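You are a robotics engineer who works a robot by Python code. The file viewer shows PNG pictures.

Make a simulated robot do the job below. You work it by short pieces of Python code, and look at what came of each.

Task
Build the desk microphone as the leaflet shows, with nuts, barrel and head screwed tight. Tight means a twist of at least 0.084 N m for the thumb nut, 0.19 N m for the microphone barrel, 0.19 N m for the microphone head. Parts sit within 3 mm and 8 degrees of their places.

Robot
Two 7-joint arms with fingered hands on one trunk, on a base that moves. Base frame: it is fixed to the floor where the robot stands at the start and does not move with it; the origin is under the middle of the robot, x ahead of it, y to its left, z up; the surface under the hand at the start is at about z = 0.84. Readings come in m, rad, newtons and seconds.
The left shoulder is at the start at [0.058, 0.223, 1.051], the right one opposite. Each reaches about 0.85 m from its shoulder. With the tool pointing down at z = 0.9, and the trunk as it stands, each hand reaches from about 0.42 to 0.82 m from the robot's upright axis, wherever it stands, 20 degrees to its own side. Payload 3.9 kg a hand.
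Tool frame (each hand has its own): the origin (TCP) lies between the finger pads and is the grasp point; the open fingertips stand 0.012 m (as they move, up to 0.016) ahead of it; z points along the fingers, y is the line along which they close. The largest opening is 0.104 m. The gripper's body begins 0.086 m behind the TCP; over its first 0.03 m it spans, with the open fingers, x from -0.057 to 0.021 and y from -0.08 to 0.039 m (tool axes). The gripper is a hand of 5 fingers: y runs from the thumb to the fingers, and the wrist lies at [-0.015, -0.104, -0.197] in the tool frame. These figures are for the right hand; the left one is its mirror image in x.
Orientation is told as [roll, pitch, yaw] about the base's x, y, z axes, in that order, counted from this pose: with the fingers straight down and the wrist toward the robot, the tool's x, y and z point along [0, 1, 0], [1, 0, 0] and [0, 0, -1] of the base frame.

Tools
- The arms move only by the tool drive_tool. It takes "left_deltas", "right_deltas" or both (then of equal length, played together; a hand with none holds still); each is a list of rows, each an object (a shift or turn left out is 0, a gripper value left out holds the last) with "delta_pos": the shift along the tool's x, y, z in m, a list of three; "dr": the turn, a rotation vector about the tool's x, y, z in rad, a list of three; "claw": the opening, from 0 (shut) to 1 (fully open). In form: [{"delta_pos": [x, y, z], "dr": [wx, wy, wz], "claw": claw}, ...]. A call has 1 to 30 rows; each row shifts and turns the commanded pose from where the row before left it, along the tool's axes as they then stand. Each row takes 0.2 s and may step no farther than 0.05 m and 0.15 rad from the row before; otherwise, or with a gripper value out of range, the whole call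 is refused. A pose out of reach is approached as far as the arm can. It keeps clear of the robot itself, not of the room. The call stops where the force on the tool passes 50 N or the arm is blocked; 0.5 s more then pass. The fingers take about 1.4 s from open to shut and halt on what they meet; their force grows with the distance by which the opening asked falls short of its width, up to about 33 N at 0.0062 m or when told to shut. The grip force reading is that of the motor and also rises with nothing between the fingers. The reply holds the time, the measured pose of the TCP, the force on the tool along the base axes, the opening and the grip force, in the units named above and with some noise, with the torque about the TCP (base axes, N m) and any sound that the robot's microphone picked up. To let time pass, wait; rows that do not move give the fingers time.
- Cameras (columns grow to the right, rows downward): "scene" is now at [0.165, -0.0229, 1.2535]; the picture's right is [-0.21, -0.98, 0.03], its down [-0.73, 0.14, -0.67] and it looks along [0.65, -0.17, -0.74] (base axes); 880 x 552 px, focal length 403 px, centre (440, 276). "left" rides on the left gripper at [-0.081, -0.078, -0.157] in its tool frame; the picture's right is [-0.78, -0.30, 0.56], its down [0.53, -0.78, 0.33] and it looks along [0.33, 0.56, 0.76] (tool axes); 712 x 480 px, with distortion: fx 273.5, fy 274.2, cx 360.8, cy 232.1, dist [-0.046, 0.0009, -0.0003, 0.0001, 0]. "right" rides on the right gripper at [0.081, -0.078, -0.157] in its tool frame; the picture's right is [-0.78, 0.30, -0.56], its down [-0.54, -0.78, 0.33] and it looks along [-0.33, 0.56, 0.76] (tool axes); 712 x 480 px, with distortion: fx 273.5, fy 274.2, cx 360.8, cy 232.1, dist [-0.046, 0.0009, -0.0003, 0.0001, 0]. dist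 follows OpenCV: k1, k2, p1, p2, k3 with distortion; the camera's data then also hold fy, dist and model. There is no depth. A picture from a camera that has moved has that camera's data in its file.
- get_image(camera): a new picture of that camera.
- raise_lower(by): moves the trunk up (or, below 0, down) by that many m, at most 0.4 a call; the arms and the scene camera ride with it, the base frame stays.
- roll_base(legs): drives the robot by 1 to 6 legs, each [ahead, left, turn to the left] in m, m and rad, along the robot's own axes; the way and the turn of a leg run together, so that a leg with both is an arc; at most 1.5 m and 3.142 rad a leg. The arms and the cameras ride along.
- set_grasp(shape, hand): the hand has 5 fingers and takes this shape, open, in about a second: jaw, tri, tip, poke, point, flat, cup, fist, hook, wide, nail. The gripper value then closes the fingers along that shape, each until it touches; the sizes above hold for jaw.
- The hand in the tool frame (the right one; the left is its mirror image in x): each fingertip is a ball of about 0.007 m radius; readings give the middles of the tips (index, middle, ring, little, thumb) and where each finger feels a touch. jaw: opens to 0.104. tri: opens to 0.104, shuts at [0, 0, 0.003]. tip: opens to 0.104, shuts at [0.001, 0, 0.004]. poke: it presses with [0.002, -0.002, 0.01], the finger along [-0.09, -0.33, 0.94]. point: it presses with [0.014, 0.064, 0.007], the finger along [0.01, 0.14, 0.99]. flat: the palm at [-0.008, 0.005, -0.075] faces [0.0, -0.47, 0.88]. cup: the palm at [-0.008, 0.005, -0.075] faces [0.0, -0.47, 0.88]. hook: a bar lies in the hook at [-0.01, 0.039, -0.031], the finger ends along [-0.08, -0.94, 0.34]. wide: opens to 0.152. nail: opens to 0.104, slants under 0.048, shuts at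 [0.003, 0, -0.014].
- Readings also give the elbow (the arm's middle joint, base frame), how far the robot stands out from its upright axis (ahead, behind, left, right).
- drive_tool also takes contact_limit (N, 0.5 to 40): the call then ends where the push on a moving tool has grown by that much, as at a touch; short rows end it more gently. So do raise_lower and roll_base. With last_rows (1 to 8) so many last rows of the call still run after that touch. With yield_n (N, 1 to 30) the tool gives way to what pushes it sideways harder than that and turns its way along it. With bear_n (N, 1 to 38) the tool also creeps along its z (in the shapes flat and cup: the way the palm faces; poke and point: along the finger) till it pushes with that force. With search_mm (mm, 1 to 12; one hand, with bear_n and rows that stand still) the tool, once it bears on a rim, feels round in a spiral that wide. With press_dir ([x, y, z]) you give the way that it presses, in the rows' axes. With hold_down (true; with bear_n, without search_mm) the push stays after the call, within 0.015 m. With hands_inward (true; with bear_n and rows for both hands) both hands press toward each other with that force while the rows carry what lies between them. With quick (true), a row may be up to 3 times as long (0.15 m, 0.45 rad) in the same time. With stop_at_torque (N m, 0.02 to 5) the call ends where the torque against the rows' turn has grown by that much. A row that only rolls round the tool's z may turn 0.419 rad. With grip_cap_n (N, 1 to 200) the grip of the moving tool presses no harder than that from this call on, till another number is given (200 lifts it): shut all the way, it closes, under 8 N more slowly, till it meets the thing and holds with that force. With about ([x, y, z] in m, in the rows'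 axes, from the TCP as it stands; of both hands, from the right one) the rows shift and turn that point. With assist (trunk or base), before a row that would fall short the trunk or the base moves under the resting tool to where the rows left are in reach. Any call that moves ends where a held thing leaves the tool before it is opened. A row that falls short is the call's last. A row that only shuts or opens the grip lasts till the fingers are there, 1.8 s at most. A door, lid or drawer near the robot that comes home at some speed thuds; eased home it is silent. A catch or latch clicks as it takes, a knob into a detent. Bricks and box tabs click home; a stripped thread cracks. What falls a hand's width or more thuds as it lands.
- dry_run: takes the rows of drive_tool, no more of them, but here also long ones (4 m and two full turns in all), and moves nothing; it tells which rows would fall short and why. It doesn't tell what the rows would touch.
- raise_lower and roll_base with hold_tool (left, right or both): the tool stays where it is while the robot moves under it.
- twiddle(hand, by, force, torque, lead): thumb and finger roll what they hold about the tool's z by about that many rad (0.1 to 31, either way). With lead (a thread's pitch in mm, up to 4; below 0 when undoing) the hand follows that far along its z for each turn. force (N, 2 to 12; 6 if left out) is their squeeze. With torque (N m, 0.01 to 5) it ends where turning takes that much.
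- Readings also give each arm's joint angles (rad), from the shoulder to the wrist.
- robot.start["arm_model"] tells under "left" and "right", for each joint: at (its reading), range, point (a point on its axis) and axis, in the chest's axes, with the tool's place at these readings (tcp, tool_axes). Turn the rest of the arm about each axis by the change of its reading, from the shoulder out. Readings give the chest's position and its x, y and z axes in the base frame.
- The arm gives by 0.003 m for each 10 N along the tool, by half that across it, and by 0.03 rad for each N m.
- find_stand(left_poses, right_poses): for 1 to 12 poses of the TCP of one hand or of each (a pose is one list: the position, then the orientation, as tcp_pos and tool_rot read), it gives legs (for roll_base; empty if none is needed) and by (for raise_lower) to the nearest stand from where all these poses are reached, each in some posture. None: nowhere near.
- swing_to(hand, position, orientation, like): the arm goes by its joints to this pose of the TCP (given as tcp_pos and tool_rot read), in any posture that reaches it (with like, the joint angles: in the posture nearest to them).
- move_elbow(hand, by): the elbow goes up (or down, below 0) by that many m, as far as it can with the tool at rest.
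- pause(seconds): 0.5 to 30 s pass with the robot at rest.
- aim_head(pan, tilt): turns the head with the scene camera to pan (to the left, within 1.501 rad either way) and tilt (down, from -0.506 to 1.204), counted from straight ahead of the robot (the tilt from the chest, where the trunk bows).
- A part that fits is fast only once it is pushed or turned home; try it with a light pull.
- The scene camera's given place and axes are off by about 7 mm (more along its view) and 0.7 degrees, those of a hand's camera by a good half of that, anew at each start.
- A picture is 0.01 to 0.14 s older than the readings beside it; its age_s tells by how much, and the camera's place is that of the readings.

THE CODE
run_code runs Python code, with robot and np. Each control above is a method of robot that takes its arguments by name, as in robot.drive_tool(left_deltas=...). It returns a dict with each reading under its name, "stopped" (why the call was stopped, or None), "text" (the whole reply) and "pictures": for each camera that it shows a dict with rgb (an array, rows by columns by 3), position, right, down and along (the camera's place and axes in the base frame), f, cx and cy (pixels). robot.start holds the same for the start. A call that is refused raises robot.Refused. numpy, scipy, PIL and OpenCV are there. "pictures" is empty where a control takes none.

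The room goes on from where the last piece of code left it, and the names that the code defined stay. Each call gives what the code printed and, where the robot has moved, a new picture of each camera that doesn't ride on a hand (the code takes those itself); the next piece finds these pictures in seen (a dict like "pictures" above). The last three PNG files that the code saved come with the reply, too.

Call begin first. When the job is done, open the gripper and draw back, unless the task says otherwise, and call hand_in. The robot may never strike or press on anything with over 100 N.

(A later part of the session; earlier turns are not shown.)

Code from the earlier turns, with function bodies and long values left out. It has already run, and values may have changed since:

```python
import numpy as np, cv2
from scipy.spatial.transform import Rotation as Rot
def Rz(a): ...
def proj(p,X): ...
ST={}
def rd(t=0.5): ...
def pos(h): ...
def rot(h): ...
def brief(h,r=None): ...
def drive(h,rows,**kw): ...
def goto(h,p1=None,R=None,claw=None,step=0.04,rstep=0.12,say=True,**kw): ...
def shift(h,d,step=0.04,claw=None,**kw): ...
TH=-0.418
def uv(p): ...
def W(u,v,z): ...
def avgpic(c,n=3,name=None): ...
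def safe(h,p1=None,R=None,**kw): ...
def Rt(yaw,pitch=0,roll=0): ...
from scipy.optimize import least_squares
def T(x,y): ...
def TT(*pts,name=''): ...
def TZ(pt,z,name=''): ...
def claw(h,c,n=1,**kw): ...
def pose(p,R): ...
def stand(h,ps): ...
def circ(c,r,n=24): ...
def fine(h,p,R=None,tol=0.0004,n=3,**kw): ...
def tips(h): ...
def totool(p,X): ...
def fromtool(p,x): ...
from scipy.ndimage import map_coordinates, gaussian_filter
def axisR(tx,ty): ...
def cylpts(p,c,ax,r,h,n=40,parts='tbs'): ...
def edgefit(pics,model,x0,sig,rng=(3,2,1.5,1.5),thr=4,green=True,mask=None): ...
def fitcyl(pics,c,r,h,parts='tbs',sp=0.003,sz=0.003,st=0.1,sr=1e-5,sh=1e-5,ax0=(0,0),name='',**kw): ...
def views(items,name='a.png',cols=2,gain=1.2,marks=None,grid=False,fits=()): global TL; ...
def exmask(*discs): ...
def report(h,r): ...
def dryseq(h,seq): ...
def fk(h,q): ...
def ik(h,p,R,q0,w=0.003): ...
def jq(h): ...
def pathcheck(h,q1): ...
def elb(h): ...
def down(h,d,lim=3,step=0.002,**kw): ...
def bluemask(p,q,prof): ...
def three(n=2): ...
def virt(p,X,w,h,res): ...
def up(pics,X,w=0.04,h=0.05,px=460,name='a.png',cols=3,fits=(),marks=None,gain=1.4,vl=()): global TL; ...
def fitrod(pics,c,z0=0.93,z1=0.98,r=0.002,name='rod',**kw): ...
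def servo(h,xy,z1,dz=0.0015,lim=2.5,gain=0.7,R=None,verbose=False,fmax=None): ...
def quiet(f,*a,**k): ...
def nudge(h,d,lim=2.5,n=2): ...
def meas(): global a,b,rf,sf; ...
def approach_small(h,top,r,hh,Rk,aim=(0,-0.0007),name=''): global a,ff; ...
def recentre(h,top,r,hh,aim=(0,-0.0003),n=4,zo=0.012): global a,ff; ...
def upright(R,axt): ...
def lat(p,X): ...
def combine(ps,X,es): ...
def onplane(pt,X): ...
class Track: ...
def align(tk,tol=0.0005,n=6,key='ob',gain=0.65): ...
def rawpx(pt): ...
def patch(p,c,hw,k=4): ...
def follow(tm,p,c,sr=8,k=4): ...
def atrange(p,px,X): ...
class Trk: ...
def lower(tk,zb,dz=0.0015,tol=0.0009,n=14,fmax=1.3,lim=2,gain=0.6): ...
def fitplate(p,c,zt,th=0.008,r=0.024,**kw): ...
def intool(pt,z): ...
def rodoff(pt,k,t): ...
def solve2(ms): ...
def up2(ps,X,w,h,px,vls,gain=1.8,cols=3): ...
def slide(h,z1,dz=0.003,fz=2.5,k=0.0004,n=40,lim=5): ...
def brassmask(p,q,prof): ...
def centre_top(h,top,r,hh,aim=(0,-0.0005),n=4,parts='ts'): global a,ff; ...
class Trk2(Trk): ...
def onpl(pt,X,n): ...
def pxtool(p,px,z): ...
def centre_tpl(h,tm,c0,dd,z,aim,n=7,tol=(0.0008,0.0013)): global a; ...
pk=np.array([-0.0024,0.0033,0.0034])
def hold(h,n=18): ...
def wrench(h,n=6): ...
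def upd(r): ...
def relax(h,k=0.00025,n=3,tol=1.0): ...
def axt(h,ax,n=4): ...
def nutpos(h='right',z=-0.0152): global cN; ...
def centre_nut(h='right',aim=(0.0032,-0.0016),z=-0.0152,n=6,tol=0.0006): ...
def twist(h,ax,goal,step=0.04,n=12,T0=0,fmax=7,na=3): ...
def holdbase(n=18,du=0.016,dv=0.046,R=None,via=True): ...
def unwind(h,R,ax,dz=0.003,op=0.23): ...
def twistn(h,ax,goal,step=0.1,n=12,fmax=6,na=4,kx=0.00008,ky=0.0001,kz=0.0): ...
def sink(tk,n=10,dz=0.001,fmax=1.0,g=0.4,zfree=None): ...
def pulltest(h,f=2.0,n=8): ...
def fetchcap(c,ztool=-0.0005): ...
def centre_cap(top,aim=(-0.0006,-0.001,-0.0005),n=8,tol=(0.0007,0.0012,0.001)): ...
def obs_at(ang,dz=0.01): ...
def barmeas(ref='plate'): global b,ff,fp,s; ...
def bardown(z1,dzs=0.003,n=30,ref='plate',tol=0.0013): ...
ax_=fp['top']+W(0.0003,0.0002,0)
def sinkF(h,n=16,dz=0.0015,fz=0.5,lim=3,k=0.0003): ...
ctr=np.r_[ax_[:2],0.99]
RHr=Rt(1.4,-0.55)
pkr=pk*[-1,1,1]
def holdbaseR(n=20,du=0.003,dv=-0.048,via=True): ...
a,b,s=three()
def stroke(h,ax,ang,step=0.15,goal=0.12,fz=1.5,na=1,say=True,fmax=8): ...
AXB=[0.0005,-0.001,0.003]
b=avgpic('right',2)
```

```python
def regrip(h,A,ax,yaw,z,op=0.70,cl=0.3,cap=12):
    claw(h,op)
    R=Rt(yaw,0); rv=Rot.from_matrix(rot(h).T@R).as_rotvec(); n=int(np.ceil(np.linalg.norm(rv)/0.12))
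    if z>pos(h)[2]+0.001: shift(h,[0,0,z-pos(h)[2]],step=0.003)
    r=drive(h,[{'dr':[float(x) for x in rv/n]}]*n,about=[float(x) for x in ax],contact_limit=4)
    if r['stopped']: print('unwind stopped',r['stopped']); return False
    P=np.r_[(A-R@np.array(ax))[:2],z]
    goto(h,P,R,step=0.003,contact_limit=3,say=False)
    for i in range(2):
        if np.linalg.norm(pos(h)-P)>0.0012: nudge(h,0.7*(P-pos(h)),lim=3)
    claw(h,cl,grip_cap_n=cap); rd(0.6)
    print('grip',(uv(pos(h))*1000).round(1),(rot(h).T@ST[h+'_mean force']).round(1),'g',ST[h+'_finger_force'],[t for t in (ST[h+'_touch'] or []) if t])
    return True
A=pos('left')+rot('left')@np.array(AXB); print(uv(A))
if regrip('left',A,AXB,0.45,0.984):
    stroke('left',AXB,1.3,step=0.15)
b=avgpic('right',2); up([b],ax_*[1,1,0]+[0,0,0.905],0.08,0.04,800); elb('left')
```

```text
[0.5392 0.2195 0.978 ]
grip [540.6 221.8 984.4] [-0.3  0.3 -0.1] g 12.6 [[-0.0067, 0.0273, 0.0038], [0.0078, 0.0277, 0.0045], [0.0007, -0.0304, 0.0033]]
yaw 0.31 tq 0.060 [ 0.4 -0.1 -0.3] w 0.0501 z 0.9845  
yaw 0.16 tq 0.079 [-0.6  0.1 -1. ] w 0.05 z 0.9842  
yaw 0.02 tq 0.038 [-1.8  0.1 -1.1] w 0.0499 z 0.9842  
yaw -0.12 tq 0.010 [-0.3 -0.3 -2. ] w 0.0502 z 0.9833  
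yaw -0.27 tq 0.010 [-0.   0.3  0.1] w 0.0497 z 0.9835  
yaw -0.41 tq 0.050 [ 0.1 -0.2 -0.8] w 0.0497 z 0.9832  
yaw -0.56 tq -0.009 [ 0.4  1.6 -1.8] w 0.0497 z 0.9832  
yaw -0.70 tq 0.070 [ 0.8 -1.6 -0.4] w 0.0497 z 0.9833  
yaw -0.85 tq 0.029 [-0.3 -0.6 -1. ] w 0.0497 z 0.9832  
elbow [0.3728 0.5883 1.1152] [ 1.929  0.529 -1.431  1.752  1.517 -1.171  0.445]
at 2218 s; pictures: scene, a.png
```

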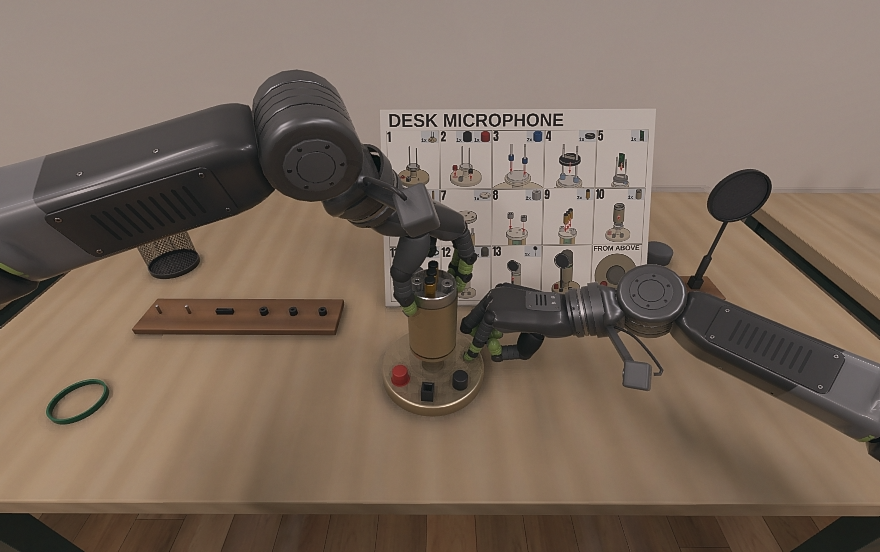

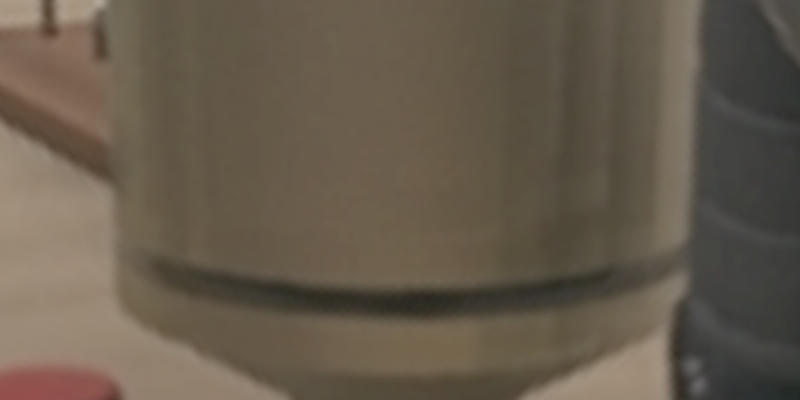

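```python
def gap(cam='right',z=0.9015,A_=None):
    p=avgpic(cam,2); A_=ax_ if A_ is None else A_
    d=(p['position']-A_)*[1,1,0]; d/=np.linalg.norm(d); zs=np.arange(-0.006,0.006,0.0001); pr=0
    for an in np.linspace(-0.3,0.3,9):
        P=A_*[1,1,0]+0.0293*Rz(an)@d; q=proj(p,P+np.outer(z+zs,[0,0,1]))
        pr=pr+map_coordinates(np.asarray(p['rgb'])[...,0].astype(float),[q[:,1],q[:,0]],order=1)/9
    bg=np.linspace(pr[:12].mean(),pr[-12:].mean(),len(pr)); dk=(bg-pr)/bg
    return round(float(dk.sum()*0.1),2),round(float((dk>dk.max()/2).sum()*0.1),1),round(float(dk.max()),2),round(float(z+zs[dk.argmax()]),4)
print(gap())
for k in range(3):
    if not regrip('left',A,AXB,0.45,0.9835): break
    tq,stp=stroke('left',AXB,1.32,step=0.22,say=False); print('tq',tq,stp,'gap',gap(),pos('left')[2],ST['right_mean force'])
    if stp: break
b=avgpic('right',2); up([b],ax_*[1,1,0]+[0,0,0.905],0.08,0.04,800); elb('left')
```

```text
(0.47, 2.4, 0.61, 0.9032)
grip [540.8 220.5 983.5] [-0.3  0.5  0.2] g 12.4 [[-0.0071, 0.0289, 0.0045], [0.0072, 0.0286, 0.0044], [0.0005, -0.0294, 0.0032]]
tq 0.01948246605303517 False gap (0.23, 2.3, 0.58, 0.9032) 0.9839 [-2.39, -1.24, 19.91]
grip [541.4 218.6 983.4] [-0.3  0.1  0.3] g 12.2 [[-0.0077, 0.0269, 0.004], [0.0078, 0.0265, 0.0035], [0.0006, -0.0302, 0.003]]
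tq 0.02867920202274674 False gap (0.04, 2.1, 0.55, 0.903) 0.9827 [-1.0, -1.55, 19.89]
grip [540.4 220.1 983.7] [-0.2  2.2 -0.3] g 12.3 [[-0.0072, 0.0268, 0.0039], [0.0083, 0.0282, 0.0034], [0.0003, -0.0292, 0.003]]
tq 0.03598352687284985 False gap (-0.1, 1.9, 0.49, 0.9028) 0.984 [-0.94, -0.99, 20.11]
elbow [0.3743 0.5832 1.1187] [ 1.953  0.518 -1.438  1.747  1.536 -1.18   0.433]
at 2267 s; pictures: scene, a.png
```

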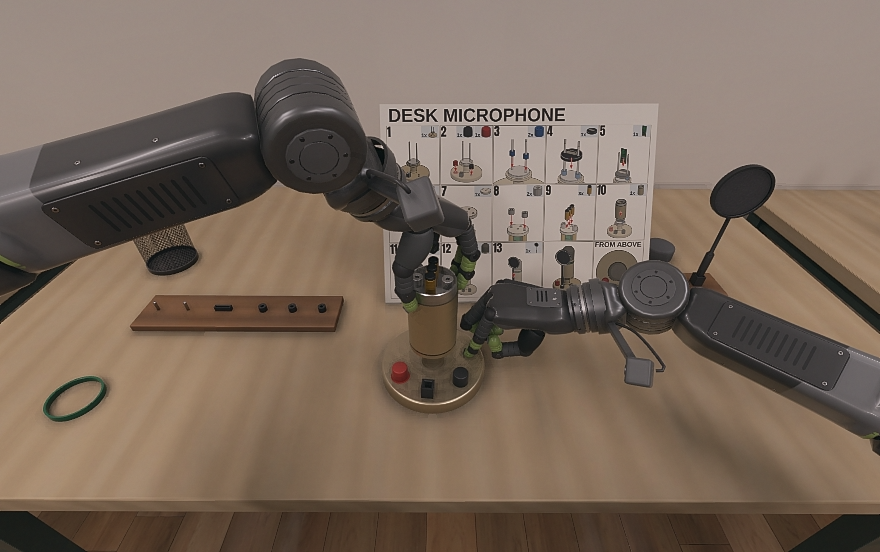

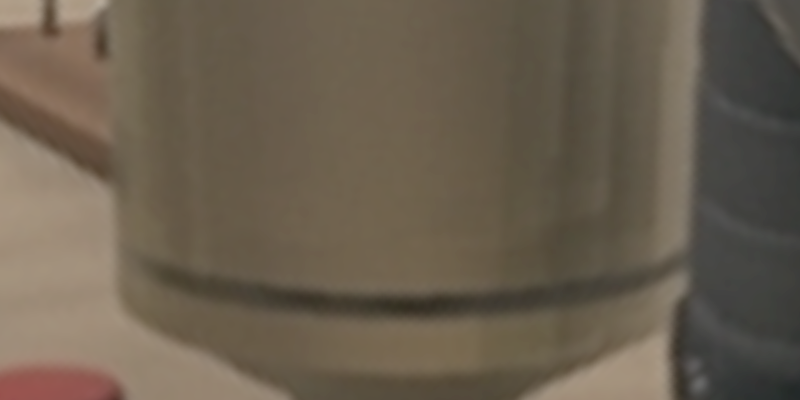

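```python
for k in range(5):
    if not regrip('left',A,AXB,0.45,0.983): break
    tq,stp=stroke('left',AXB,1.32,step=0.2,say=False); print('tq %.3f'%tq,stp,'gap',gap(),pos('left')[2],ST['right_mean force'])
    if stp: break
b=avgpic('right',2); up([b],ax_*[1,1,0]+[0,0,0.905],0.08,0.04,800); elb('left')
```

```text
grip [540.1 219.4 982.2] [ 0.   1.5 -0.4] g 12.6 [[-0.0066, 0.0282, 0.0042], [0.0073, 0.0283, 0.0036], [0.0002, -0.029, 0.0026]]
tq -0.002 False gap (-0.64, 1.8, 0.42, 0.9036) 0.9826 [-0.8, -1.56, 20.2]
grip [541.4 220.2 983.2] [-0.4  1.   0. ] g 11.9 [[-0.0078, 0.0282, 0.0044], [0.0079, 0.0294, 0.0042], [0.0002, -0.029, 0.0037]]
tq 0.039 False gap (-0.75, 1.5, 0.36, 0.9034) 0.9829 [-0.47, -1.26, 20.44]
grip [540.  220.6 983.3] [-0.9  2.2  0.1] g 11.8 [[-0.0074, 0.0271, 0.0045], [0.0086, 0.0272, 0.0038], [0.0003, -0.0287, 0.0027]]
tq -0.000 False gap (-0.98, 1.4, 0.31, 0.9033) 0.9841 [0.29, -1.12, 19.95]
grip [540.6 220.  982.8] [-0.6  1.5 -0.1] g 12.4 [[-0.0064, 0.0275, 0.0042], [0.007, 0.0275, 0.0035], [-0.0009, -0.0298, 0.0036]]
tq 0.038 False gap (-1.06, 1.2, 0.26, 0.9032) 0.9825 [0.03, -0.43, 20.03]
grip [540.5 220.6 981.7] [-0.7  1.7 -0.3] g 12.2 [[-0.0079, 0.0287, 0.0044], [0.0086, 0.0283, 0.0037], [0.001, -0.0296, 0.0029]]
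tq 0.020 False gap (-1.14, 1.1, 0.26, 0.9032) 0.9821 [-0.4, -1.05, 20.65]
elbow [0.3744 0.5849 1.1166] [ 1.904  0.52  -1.433  1.744  1.511 -1.173  0.419]
at 2350 s; pictures: scene, a.png
```

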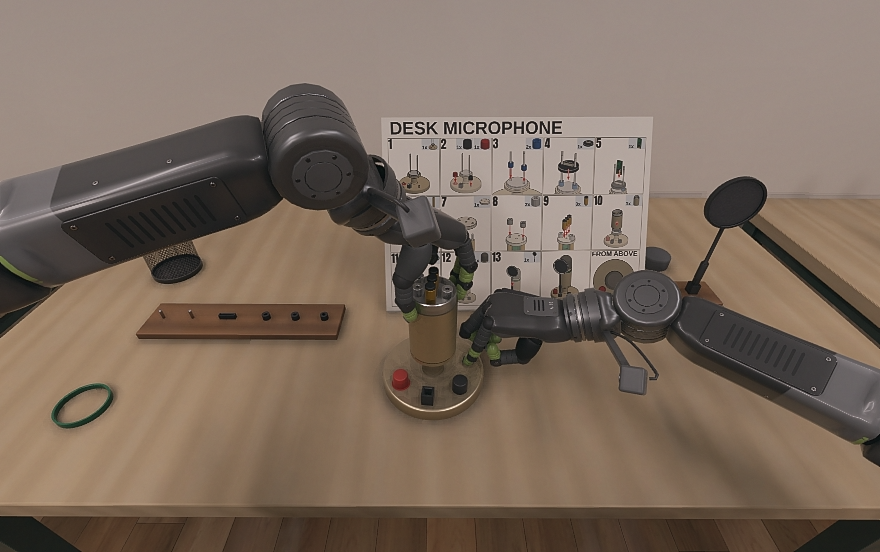

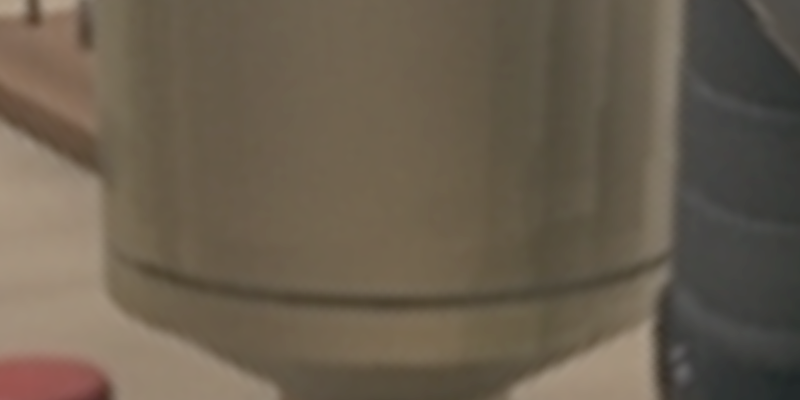

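```python
for k in range(6):
    if not regrip('left',A,AXB,0.45,0.9825,cap=14): break
    tq,stp=stroke('left',AXB,1.32,step=0.11,say=False); print('tq %.3f'%tq,stp,'yaw %.2f'%(ST['left_tool_rot'][2]-TH),'gap',gap(),pos('left')[2],ST['right_mean force'])
    if stp: break
b=avgpic('right',2); up([b],ax_*[1,1,0]+[0,0,0.905],0.08,0.04,800); elb('left')
```

```text
grip [542.1 219.1 982.8] [-0.7  0.6 -0.9] g 13.5 [[-0.0076, 0.0263, 0.0043], [0.0087, 0.0298, 0.0039], [0.0006, -0.0283, 0.0027]]
tq 0.049 False yaw -0.87 gap (-1.19, 1.0, 0.2, 0.903) 0.9823 [-0.36, -1.42, 19.79]
grip [541.  220.  982.6] [-0.3  2.   0.3] g 14.0 [[-0.008, 0.0275, 0.0045], [0.0068, 0.0297, 0.0043], [-0.0001, -0.0292, 0.0034]]
tq 0.000 False yaw -0.87 gap (-1.34, 0.9, 0.15, 0.9029) 0.9823 [-0.46, -0.63, 19.6]
grip [540.  219.8 981.5] [-0.9  3.   0. ] g 13.8 [[-0.0079, 0.0281, 0.0045], [0.0075, 0.0297, 0.0038], [0.0007, -0.0289, 0.0033]]
tq 0.019 False yaw -0.87 gap (-1.43, 0.5, 0.06, 0.9029) 0.982 [-0.35, -0.34, 19.75]
grip [541.2 219.7 982.1] [-0.3  1.7 -0.2] g 14.1 [[-0.0081, 0.0268, 0.004], [0.0082, 0.0286, 0.0035], [0.0001, -0.0297, 0.003]]
tq -0.021 False yaw -0.87 gap (-1.51, 1.2, 0.02, 0.8963) 0.9817 [0.01, 0.11, 20.19]
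grip [539.1 220.1 981.7] [ 0.3  2.2 -0.9] g 14.4 [[-0.0071, 0.0287, 0.0043], [0.0079, 0.0286, 0.0043], [0.0, -0.0291, 0.0029]]
tq 0.154 True yaw -0.75 gap (-1.67, 1.1, 0.02, 0.8961) 0.9812 [-0.66, -0.23, 20.83]
elbow [0.3689 0.5859 1.1306] [ 1.906  0.515 -1.48   1.772  1.429 -1.166  0.585]
at 2472 s; pictures: scene, a.png
```

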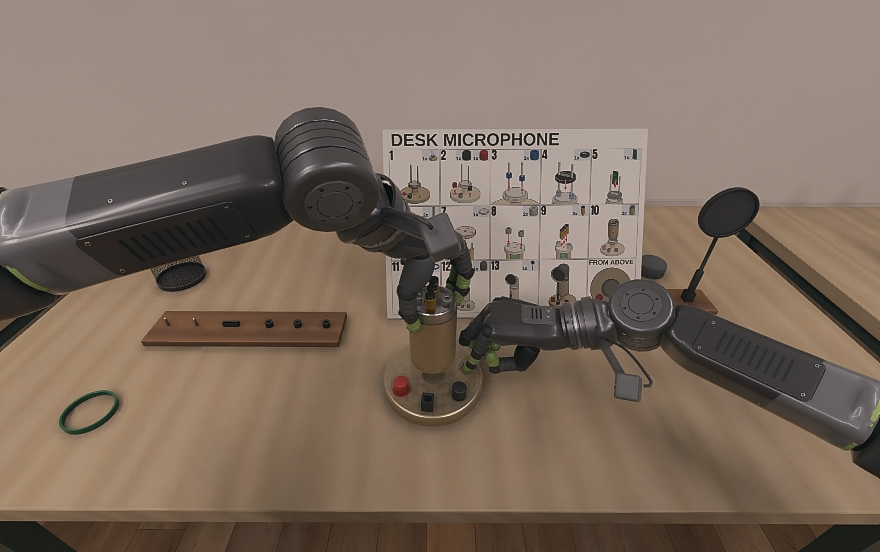

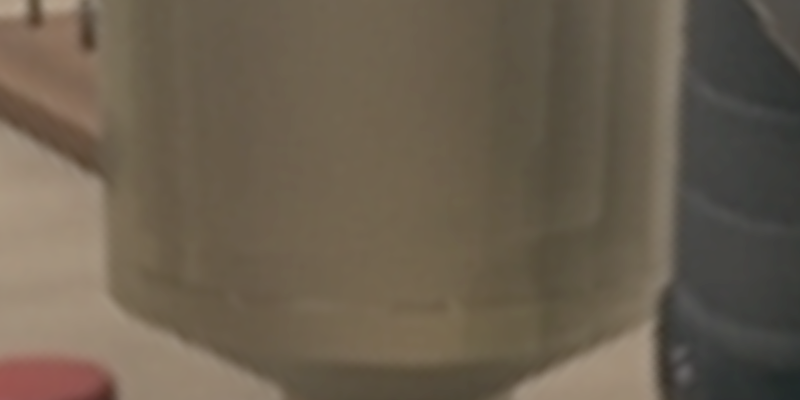

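```python
b0=avgpic('right',2); s0=avgpic('scene',2)
if regrip('left',A,AXB,0.2,0.981,cap=18):
    rd(1); print(axt('left',AXB,5))
    stroke('left',AXB,0.9,step=0.045,goal=0.27,na=4)
    print(axt('left',AXB,8),ST['right_ft_torque'])
b=avgpic('right',2); s=avgpic('scene',2); up([s0,s],ax_*[1,1,0]+[0,0,0.88],0.16,0.14,600,marks=[W(0.507,0.262,0.877),W(0.5,0.187,0.877)])
```

```text
grip [540.3 218.9 981.3] [ 0.   0.3 -0.4] g 18.1 [[-0.0075, 0.0266, 0.0036], [0.008, 0.0289, 0.0034], [0.0004, -0.0278, 0.0029]]
(np.float64(0.07052993623876413), array([ 0.774, -0.002,  0.396]))
yaw 0.16 tq 0.155 [-0.3 -0.1 -1.3] w 0.0483 z 0.9811  
yaw 0.12 tq 0.186 [-1.2  0.  -3.1] w 0.0486 z 0.9809  
yaw 0.07 tq 0.232 [-1.6  1.9 -1.6] w 0.0484 z 0.9811  
yaw 0.03 tq 0.237 [-0.3 -0.4 -1.4] w 0.0485 z 0.9811  
yaw -0.02 tq 0.292 [ 2.2 -0.5 -1.1] w 0.0486 z 0.9812  
(np.float64(0.3010315518035124), array([0.085 , 1.3787, 0.8313])) [0.14, -0.03, -0.01]
at 2502 s; pictures: scene, a.png
```

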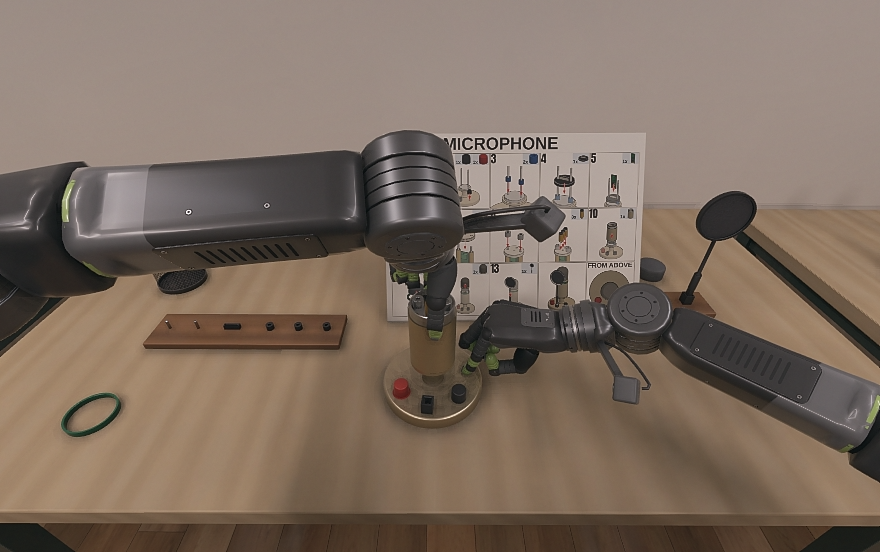

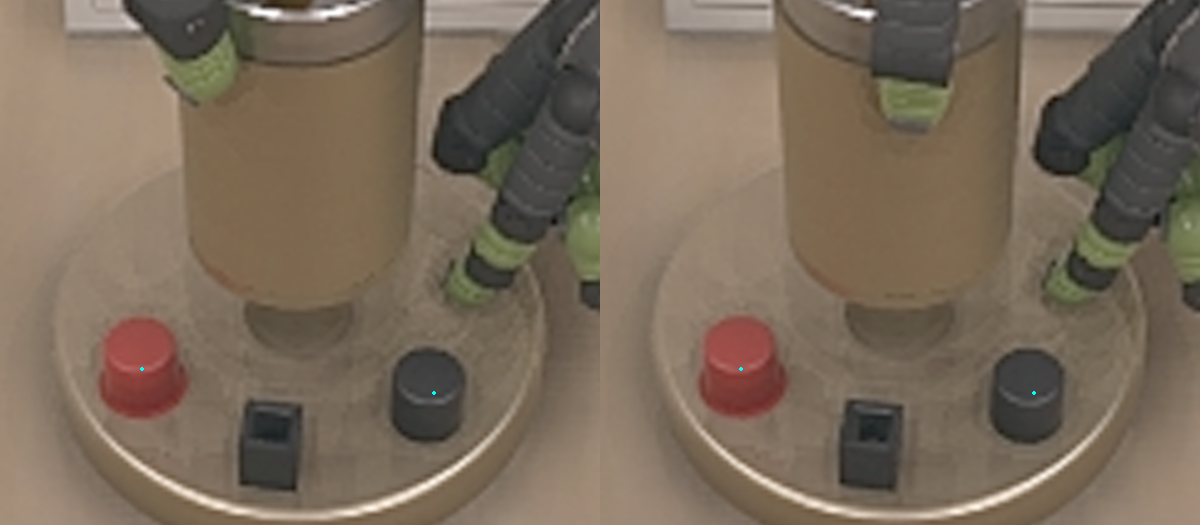

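```python
claw('left',0.72); print(axt('left',AXB,8))
shift('left',[0,0,0.06],step=0.01)
goto('left',W(0.52,0.42,1.06),Rt(-0.6,0),say=False)
shift('right',[0,0,0.035],step=0.004); rd(); brief('right')
goto('right',pos('right')+W(0,-0.05,0.05),say=False)
print(ST['trunk travel left (down, up)'],ST['chest position'])
upd(robot.set_grasp(shape='fist',hand='right'))
safe('right',*obs_at(0.0,0.02))
dzc=1.052-ST['chest position'][2]; print(dzc)
a,b,s=three(); up([b,s],ax_*[1,1,0]+[0,0,0.99],0.09,0.09,600,vl=[ax_])
```

```text
(np.float64(0.016295760361285213), array([-0.0125,  0.0825, -0.035 ]))
L t=2512 p [0.6471 0.1758 1.0575] rpy [-0.002  0.002 -1.015] F [-0.3, 0.1, 0.1] T [0.0, -0.04, 0.01] w 0.0761 g 0.0 | stop: None
  off by 0.0042 m 0.004 rad
R t=2515 p [ 0.5684 -0.0685  0.8879] rpy [-0.002 -0.551  0.983] F [0.2, 0.1, -0.1] T [-0.03, -0.02, -0.01] w 0.0003 g 0.1 | stop: None
R t=2516 p [ 0.5498 -0.111   0.9398] rpy [-0.004 -0.551  0.985] F [0.8, 0.7, -0.6] T [0.0, 0.01, 0.0] w 0.0003 g 0.1 | stop: None
  off by 0.0041 m 0.002 rad
[-0.177, 0.215] [0.1337, 0.1807, 1.0582]
R t=2519 p [ 0.5986 -0.1551  0.9661] rpy [ 0.002 -0.352  0.883] F [-0.5, 0.8, 0.4] T [0.01, -0.01, 0.01] w 0.0003 g 0.1 | stop: None
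-0.008000000000000007
at 2519 s; pictures: scene, a.png
```

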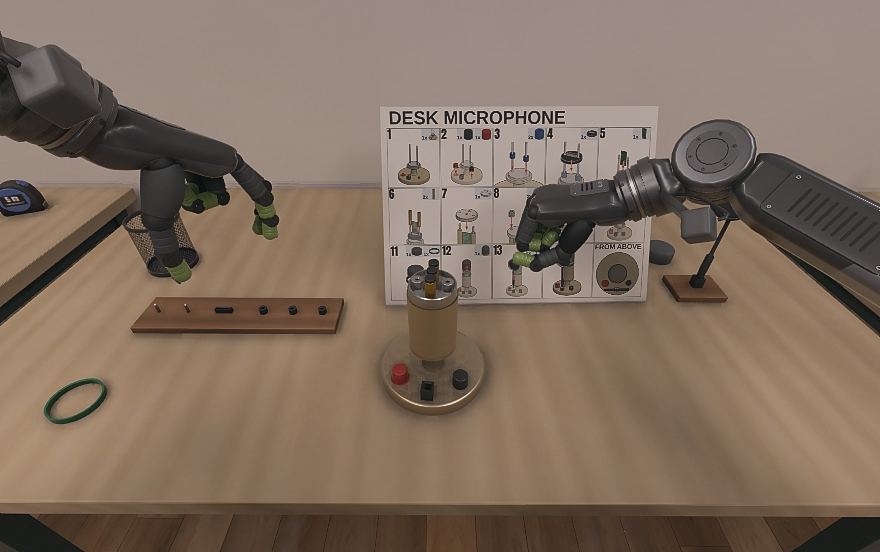

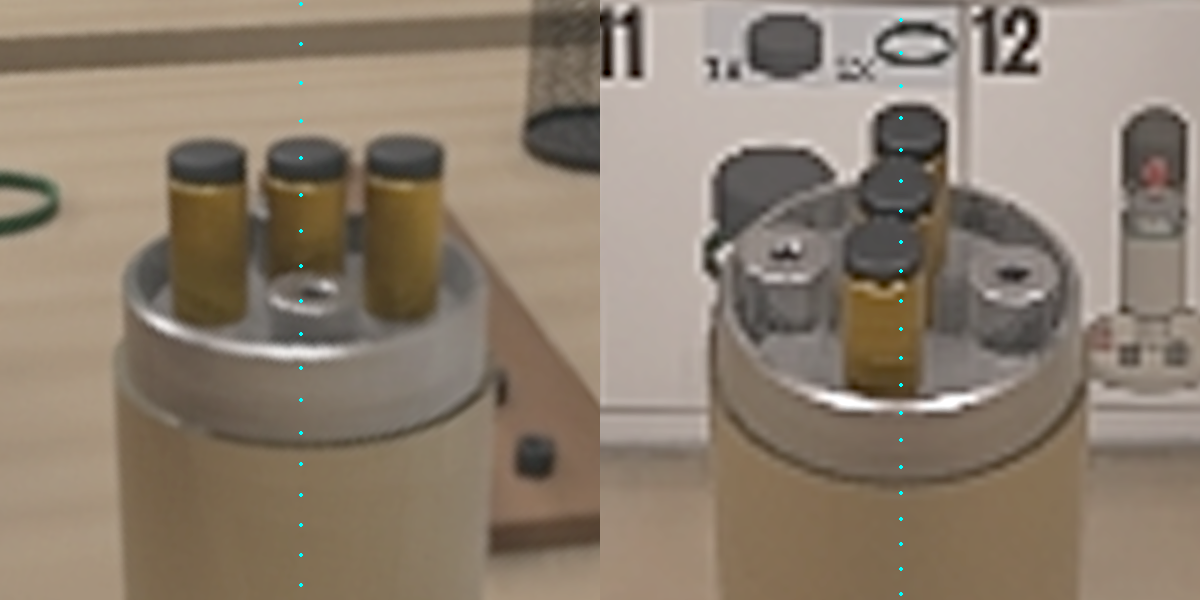

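```python
rg=W(0.495,0.663,0.846)
Rr=Rt(0,0)
print(dryseq('left',[(rg+[0,0,0.08],Rr),(rg+W(0.03,0,-0.015),Rr)]))
upd(robot.set_grasp(shape='nail',hand='left')); claw('left',0.16,grip_cap_n=6)
safe('left',rg+W(0.028,0,0.04),Rr); elb('left')
a=avgpic('left',3); s=avgpic('scene',2)
up([a,s],rg,0.10,0.10,650)
```

```text
every row is in reach
L t=2526 p [0.7442 0.3887 0.8868] rpy [ 0.004 -0.003 -0.418] F [0.4, 0.6, 0.0] T [-0.01, 0.0, 0.03] w 0.0171 g 0.1 | stop: None
  off by 0.0058 m 0.005 rad
elbow [0.1302 0.7688 1.0587] [ 1.735  1.51  -1.473  1.888  1.333 -1.068  0.445]
at 2526 s; pictures: scene, a.png
```

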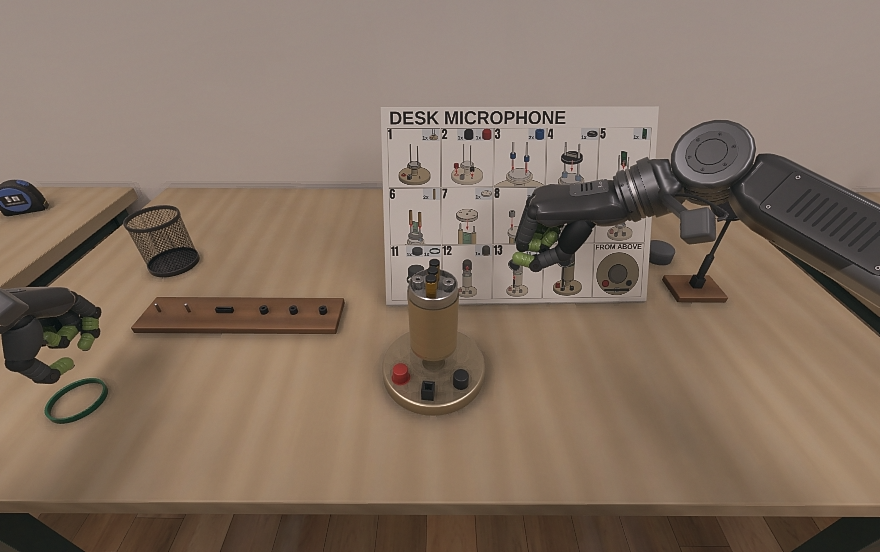

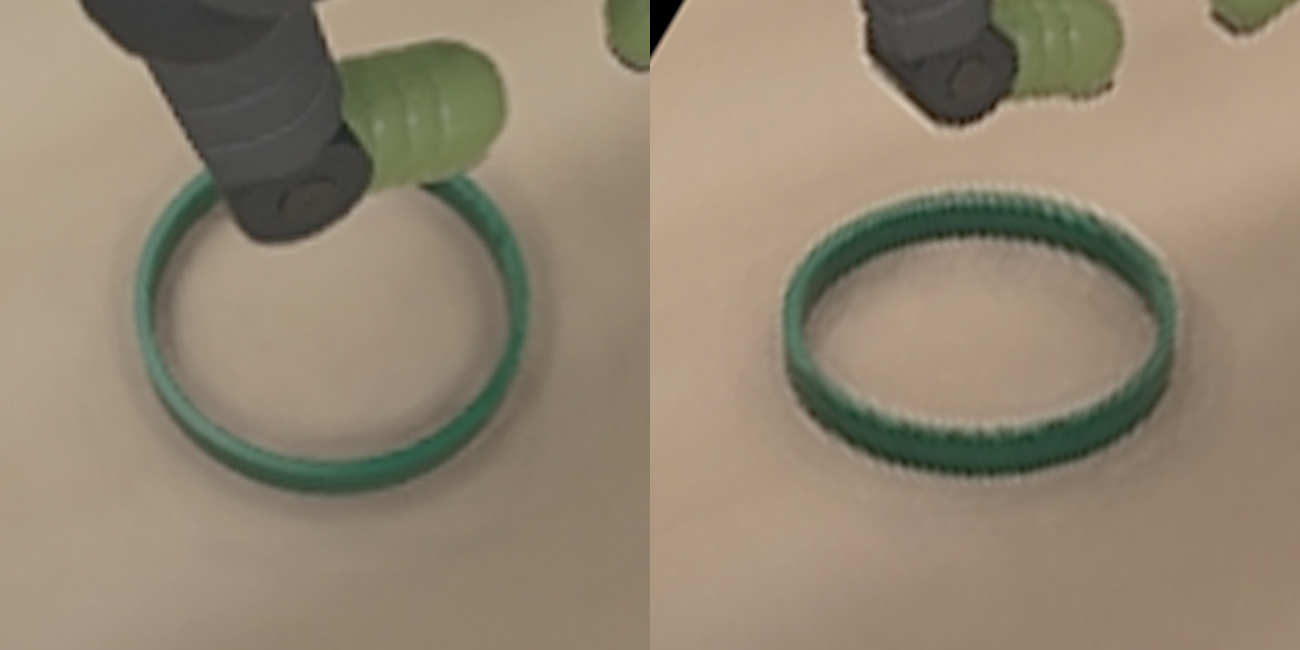

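```python
fr=fitcyl([a,s],rg+[0,0,0.0005],0.0301,0.006,parts='kb',sz=0.001,st=1e-4,sr=0.0005,sp=0.005,sh=0.001,green=False,rng=(5,3,2,1.5),name='ring')
rg=fr['top']; wall=rg+W(fr['r']-0.0012,0,0)
NAl=np.array([-0.003,-0.0005,0])
goto('left',np.r_[(wall-Rr@NAl)[:2],0.85],Rr,step=0.008)
fine('left',np.r_[(wall-Rr@NAl)[:2],0.846],Rr)
r=down('left',0.02,lim=1.5,step=0.0015)
a=avgpic('left',2); s=avgpic('scene',2); up([a,s],wall,0.07,0.07,600,fits=[fr]); print(ST['left_fingertips'][::4])
```

```text
ring top [0.4995 0.6688 0.8429] bot [0.4995 0.6688 0.8358] lean(u,v) deg [-0. -0.] r 0.0311 h 0.0071 {'n': [35, 40], 'inl': 62, 'med': 0.12}
L t=2527 p [0.7587 0.4022 0.8488] rpy [-0.004  0.005 -0.416] F [-0.6, 0.0, 0.6] T [0.02, 0.01, -0.01] w 0.0171 g 0.1 | stop: None
L t=2530 p [0.7572 0.3991 0.8454] rpy [ 0.004 -0.005 -0.419] F [0.4, 0.1, -1.3] T [0.0, -0.04, 0.01] w 0.0171 g 0.0 | stop: None
down: [0.5313 0.6725 0.8329] F [0.1 0.1 0. ] w 0.0176 stop: stopped in row 12 (left hand): the force on the tool changed []
[[-0.0026, 0.0152, -0.0144], [-0.0019, -0.0165, -0.0152]]
at 2534 s; pictures: scene, a.png
```

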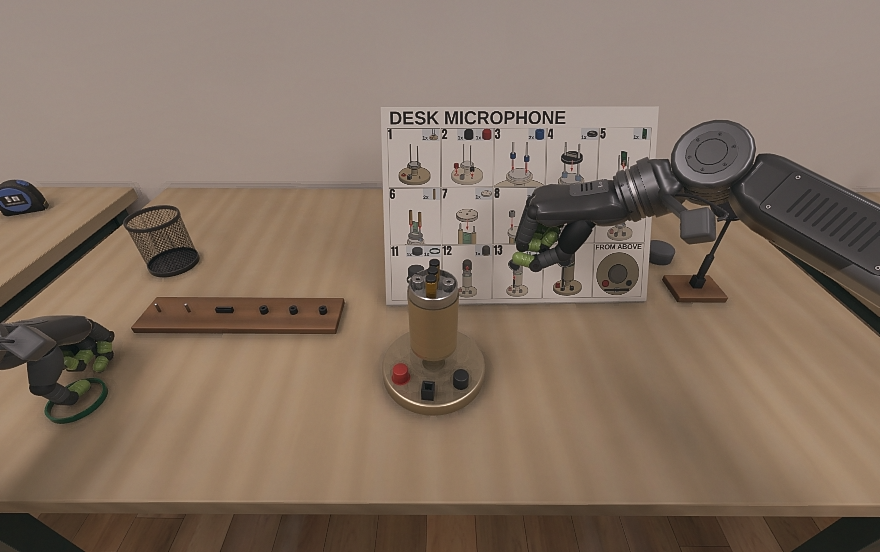

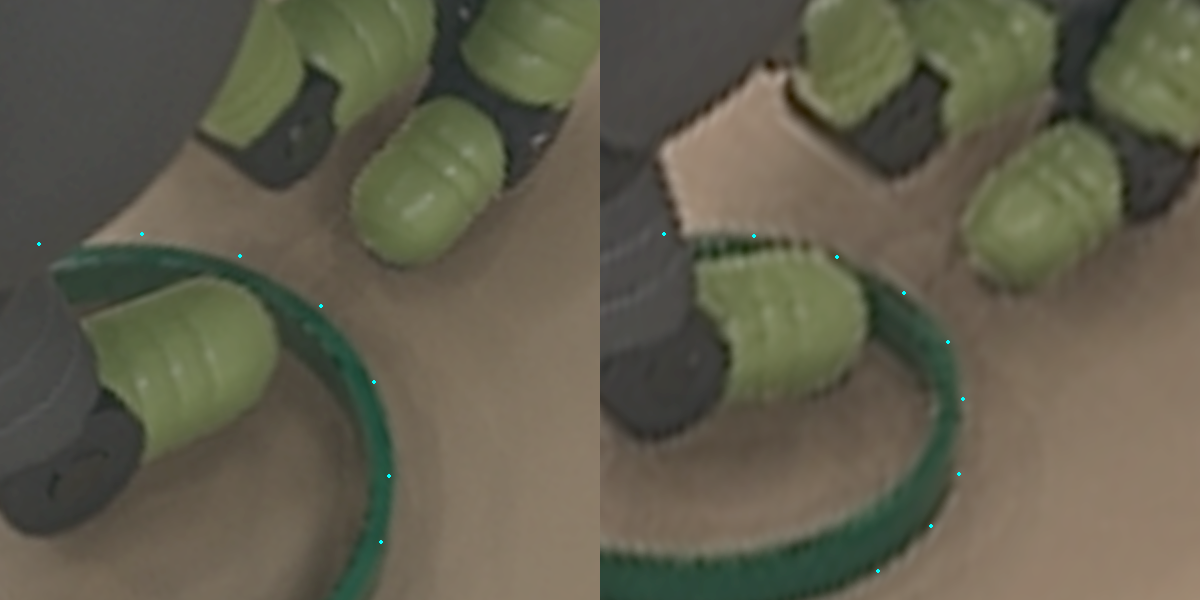

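```python
pts=np.array([intool(p,-0.0130) for p in [(120,250),(225,266),(300,308),(350,362),(380,450),(368,550)]]); print((pts*1000).round(1))
cc=least_squares(lambda c:np.hypot(pts[:,0]-c[0],pts[:,1]-c[1])-0.0289,[0,-0.03]).x; print(cc)
e=np.array([cc[0]-NAl[0],cc[1]+0.0289-NAl[1],0]); print(e)
shift('left',[0,0,0.001]); nudge('left',rot('left')@e,lim=3)
r=drive('left',[{}]*6,bear_n=3); report('left',r)
r=drive('left',[{'claw':0}]+[{}]*3,bear_n=3,grip_cap_n=5); report('left',r)
rd(1); brief('left'); print(ST['left_touch'],ST['left_fingertips'][::4])
shift('left',[0,0,0.016],step=0.004); rd(); brief('left'); print(ST['left_touch'],ST['left_fingertips'][::4])
a=avgpic('left',2); s=avgpic('scene',2); up([a,s],pos('left')+W(-0.02,0,0.005),0.1,0.09,600)
```

```text
[[ 14.8 -13.4 -13. ]
 [  4.5  -6.2 -13. ]
 [ -6.1  -4.2 -13. ]
 [-15.4  -5.5 -13. ]
 [-25.7 -11.4 -13. ]
 [-33.3 -20.9 -13. ]]
[-0.0067 -0.033 ]
[-0.0037 -0.0036  0.    ]
None []
at [0.5258 0.6686 0.8324] rpy [ 0.003 -0.006 -0.418] F [-0.3 -0.7  3.6] w 0.0163 g 0.1
None []
at [0.5254 0.6686 0.832 ] rpy [ 0.003 -0.004 -0.418] F [0.5 0.3 2. ] w 0.0002 g 4.7
L t=2540 p [0.7516 0.3977 0.832 ] rpy [ 0.003 -0.004 -0.418] F [1.1, -0.1, 3.0] T [-0.06, -0.05, 0.01] w 0.0002 g 5.0 | stop: None
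[[-0.0051, 0.0023, -0.01], None, None, None, [-0.0032, -0.003, -0.0139]] [[-0.0052, 0.0039, -0.0139], [-0.0031, -0.0089, -0.015]]
L t=2542 p [0.7531 0.3973 0.8484] rpy [ 0.003 -0.004 -0.418] F [0.4, -0.1, 0.1] T [0.0, 0.02, 0.01] w 0.0002 g 5.0 | stop: None
[[-0.0033, -0.0007, -0.0119], None, None, None, [-0.0034, -0.0026, -0.0145]] [[-0.0052, 0.0039, -0.0139], [-0.0031, -0.0089, -0.015]]
at 2542 s; pictures: scene, a.png
```

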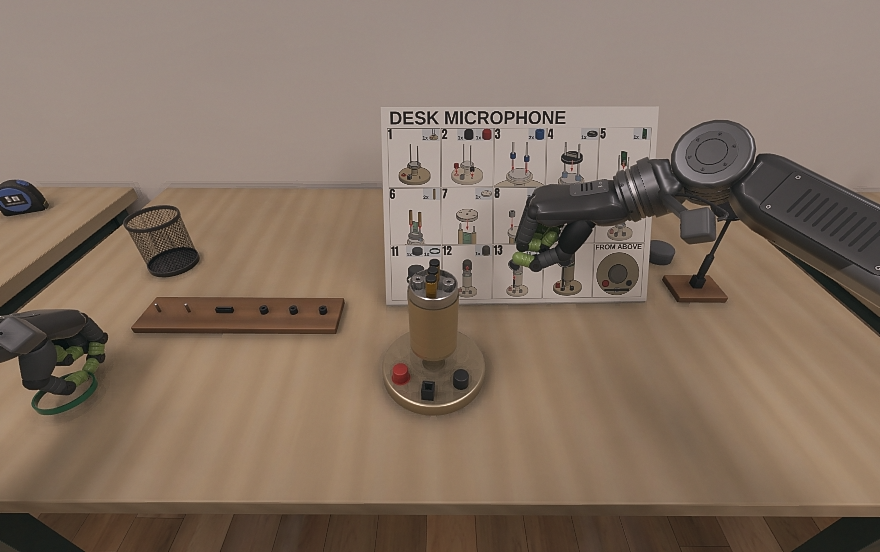

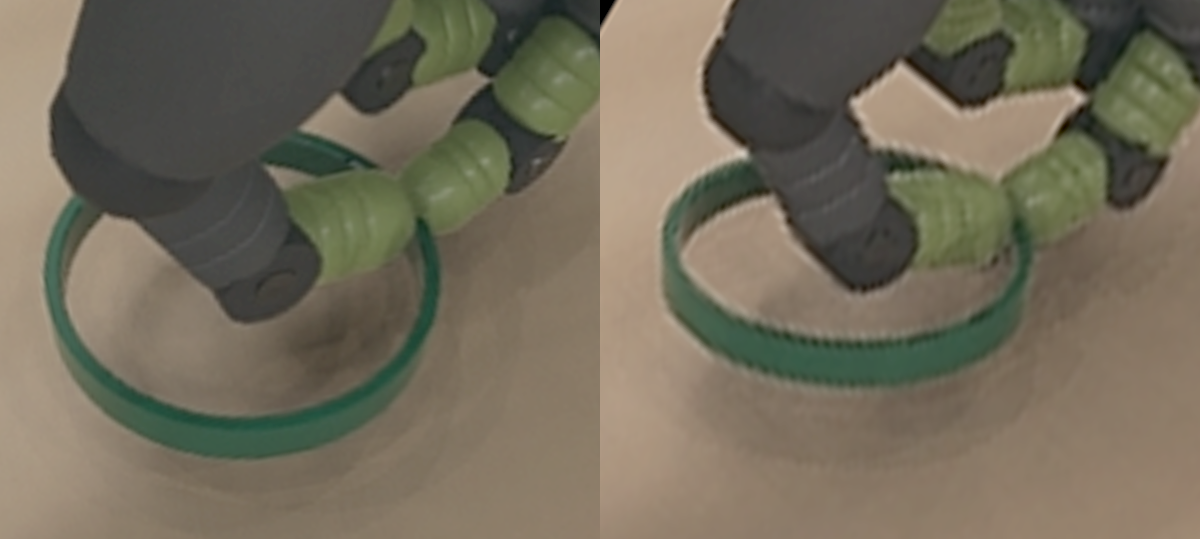

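```python
goto('left',W(0.53,0.56,0.858),Rr,step=0.015,say=False)
goto('left',W(0.55,0.461,0.858),Rr,step=0.015,say=False)
goto('left',W(0.618,0.461,0.858),Rr,step=0.01,contact_limit=2); print(ST['left_touch'])
a=avgpic('left',2); s=avgpic('scene',2); up([a,s],pos('left')+W(-0.005,0,-0.003),0.12,0.1,650,marks=[W(0.611,v,0.8505) for v in np.arange(0.40,0.52,0.01)])
```

```text
L t=2550 p [0.7513 0.1707 0.8584] rpy [ 0.002 -0.004 -0.418] F [-1.1, -0.4, 0.1] T [0.02, -0.01, 0.01] w 0.0002 g 5.4 | stop: None
[[-0.0029, -0.0014, -0.0133], None, None, None, [-0.0032, -0.0035, -0.0152]]
at 2550 s; pictures: scene, a.png
```

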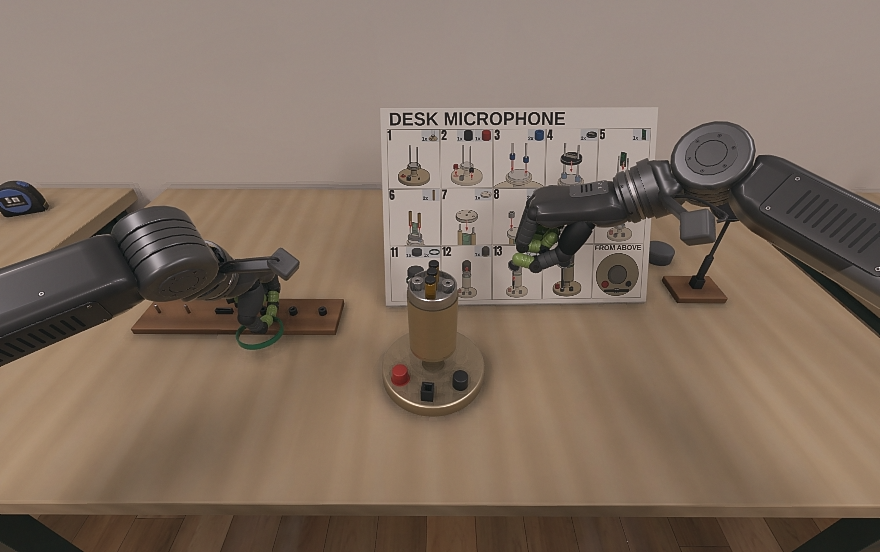

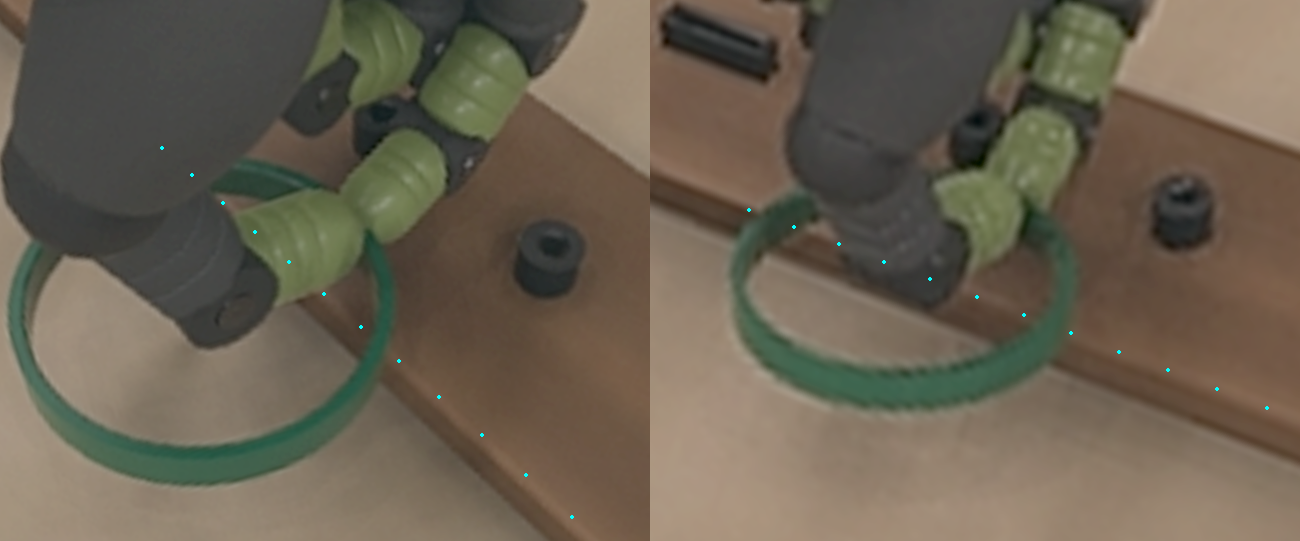

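```python
r=down('left',0.02,lim=1.5,step=0.0015)
claw('left',0.10); shift('left',[0,0,0.035],step=0.005)
a=avgpic('left',2); s=avgpic('scene',2); up([a,s],W(0.59,0.458,0.848),0.11,0.1,650)
```

```text
down: [0.6176 0.4624 0.8452] F [ 0.1 -0.1  1.4] w 0.0002 stop: stopped in row 11 (left hand): the force on the tool changed []
at 2556 s; pictures: scene, a.png
```

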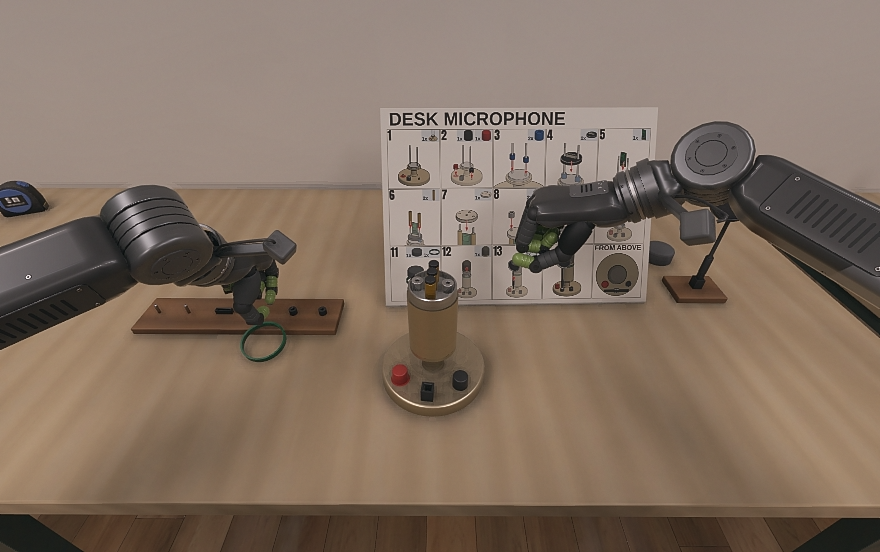

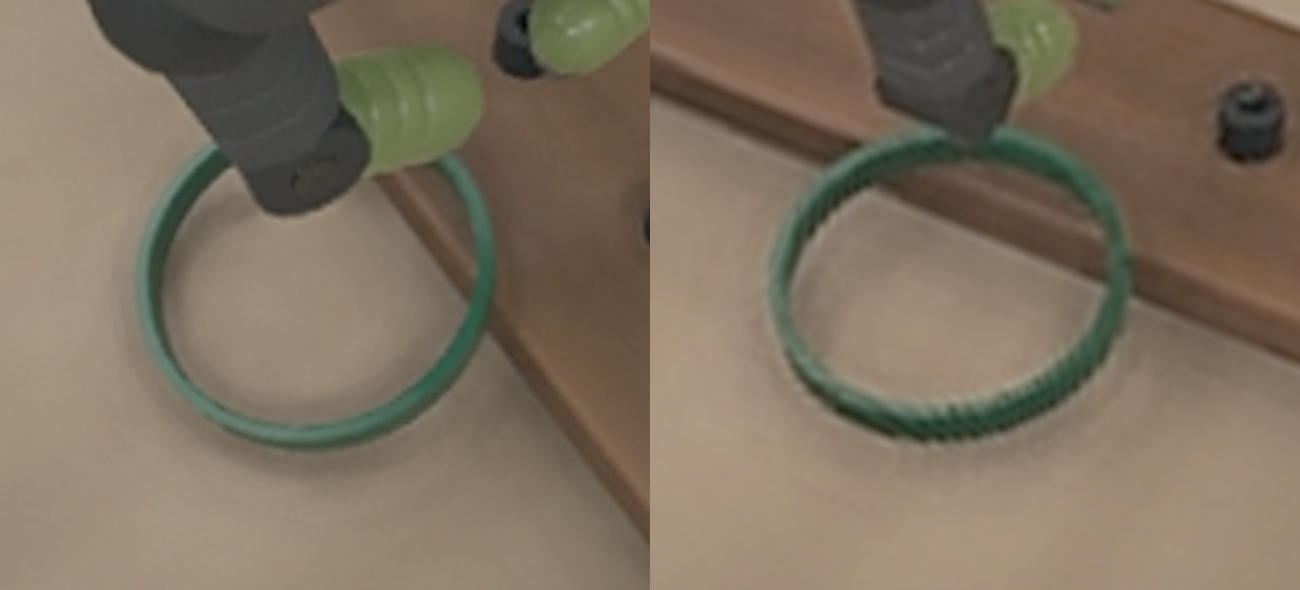

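```python
shift('left',[0,0,0.03],step=0.01)
upd(robot.set_grasp(shape='tri',hand='left')); claw('left',0.72)
Rg=Rt(-1.57,0)
safe('left',W(0.587,0.456,0.90),Rg,step=0.02); elb('left')
a,b,s=three(3)
tl=uv(np.array([1,0,0.]));
axg=W(-np.sin(0.22),0,np.cos(0.22)); ax0=(-axg[1],axg[0])
fr=fitcyl([a,s],W(0.586,0.456,0.8535),0.0301,0.006,parts='kb',sz=0.002,st=0.08,sr=0.0002,sp=0.005,sh=0.0005,ax0=ax0,green=False,rng=(6,4,3,2,1.5),name='ring')
up([a,s,b],fr['top'],0.09,0.09,460,fits=[fr])
```

```text
L t=2563 p [0.722  0.1799 0.9032] rpy [ 0.001 -0.002 -1.997] F [-0.4, -0.4, 0.0] T [-0.03, -0.01, -0.01] w 0.0752 g 0.0 | stop: None
elbow [0.3249 0.6668 1.0369] [ 1.621  0.827 -1.225  1.283  2.002 -1.506 -1.098]
ring top [0.5864 0.4614 0.8505] bot [0.5861 0.4613 0.8516] lean(u,v) deg [-17.4  -4.8] r 0.0298 h -0.0012 {'n': [39, 40], 'inl': 53, 'med': 0.3}
at 2563 s; pictures: scene, a.png
```

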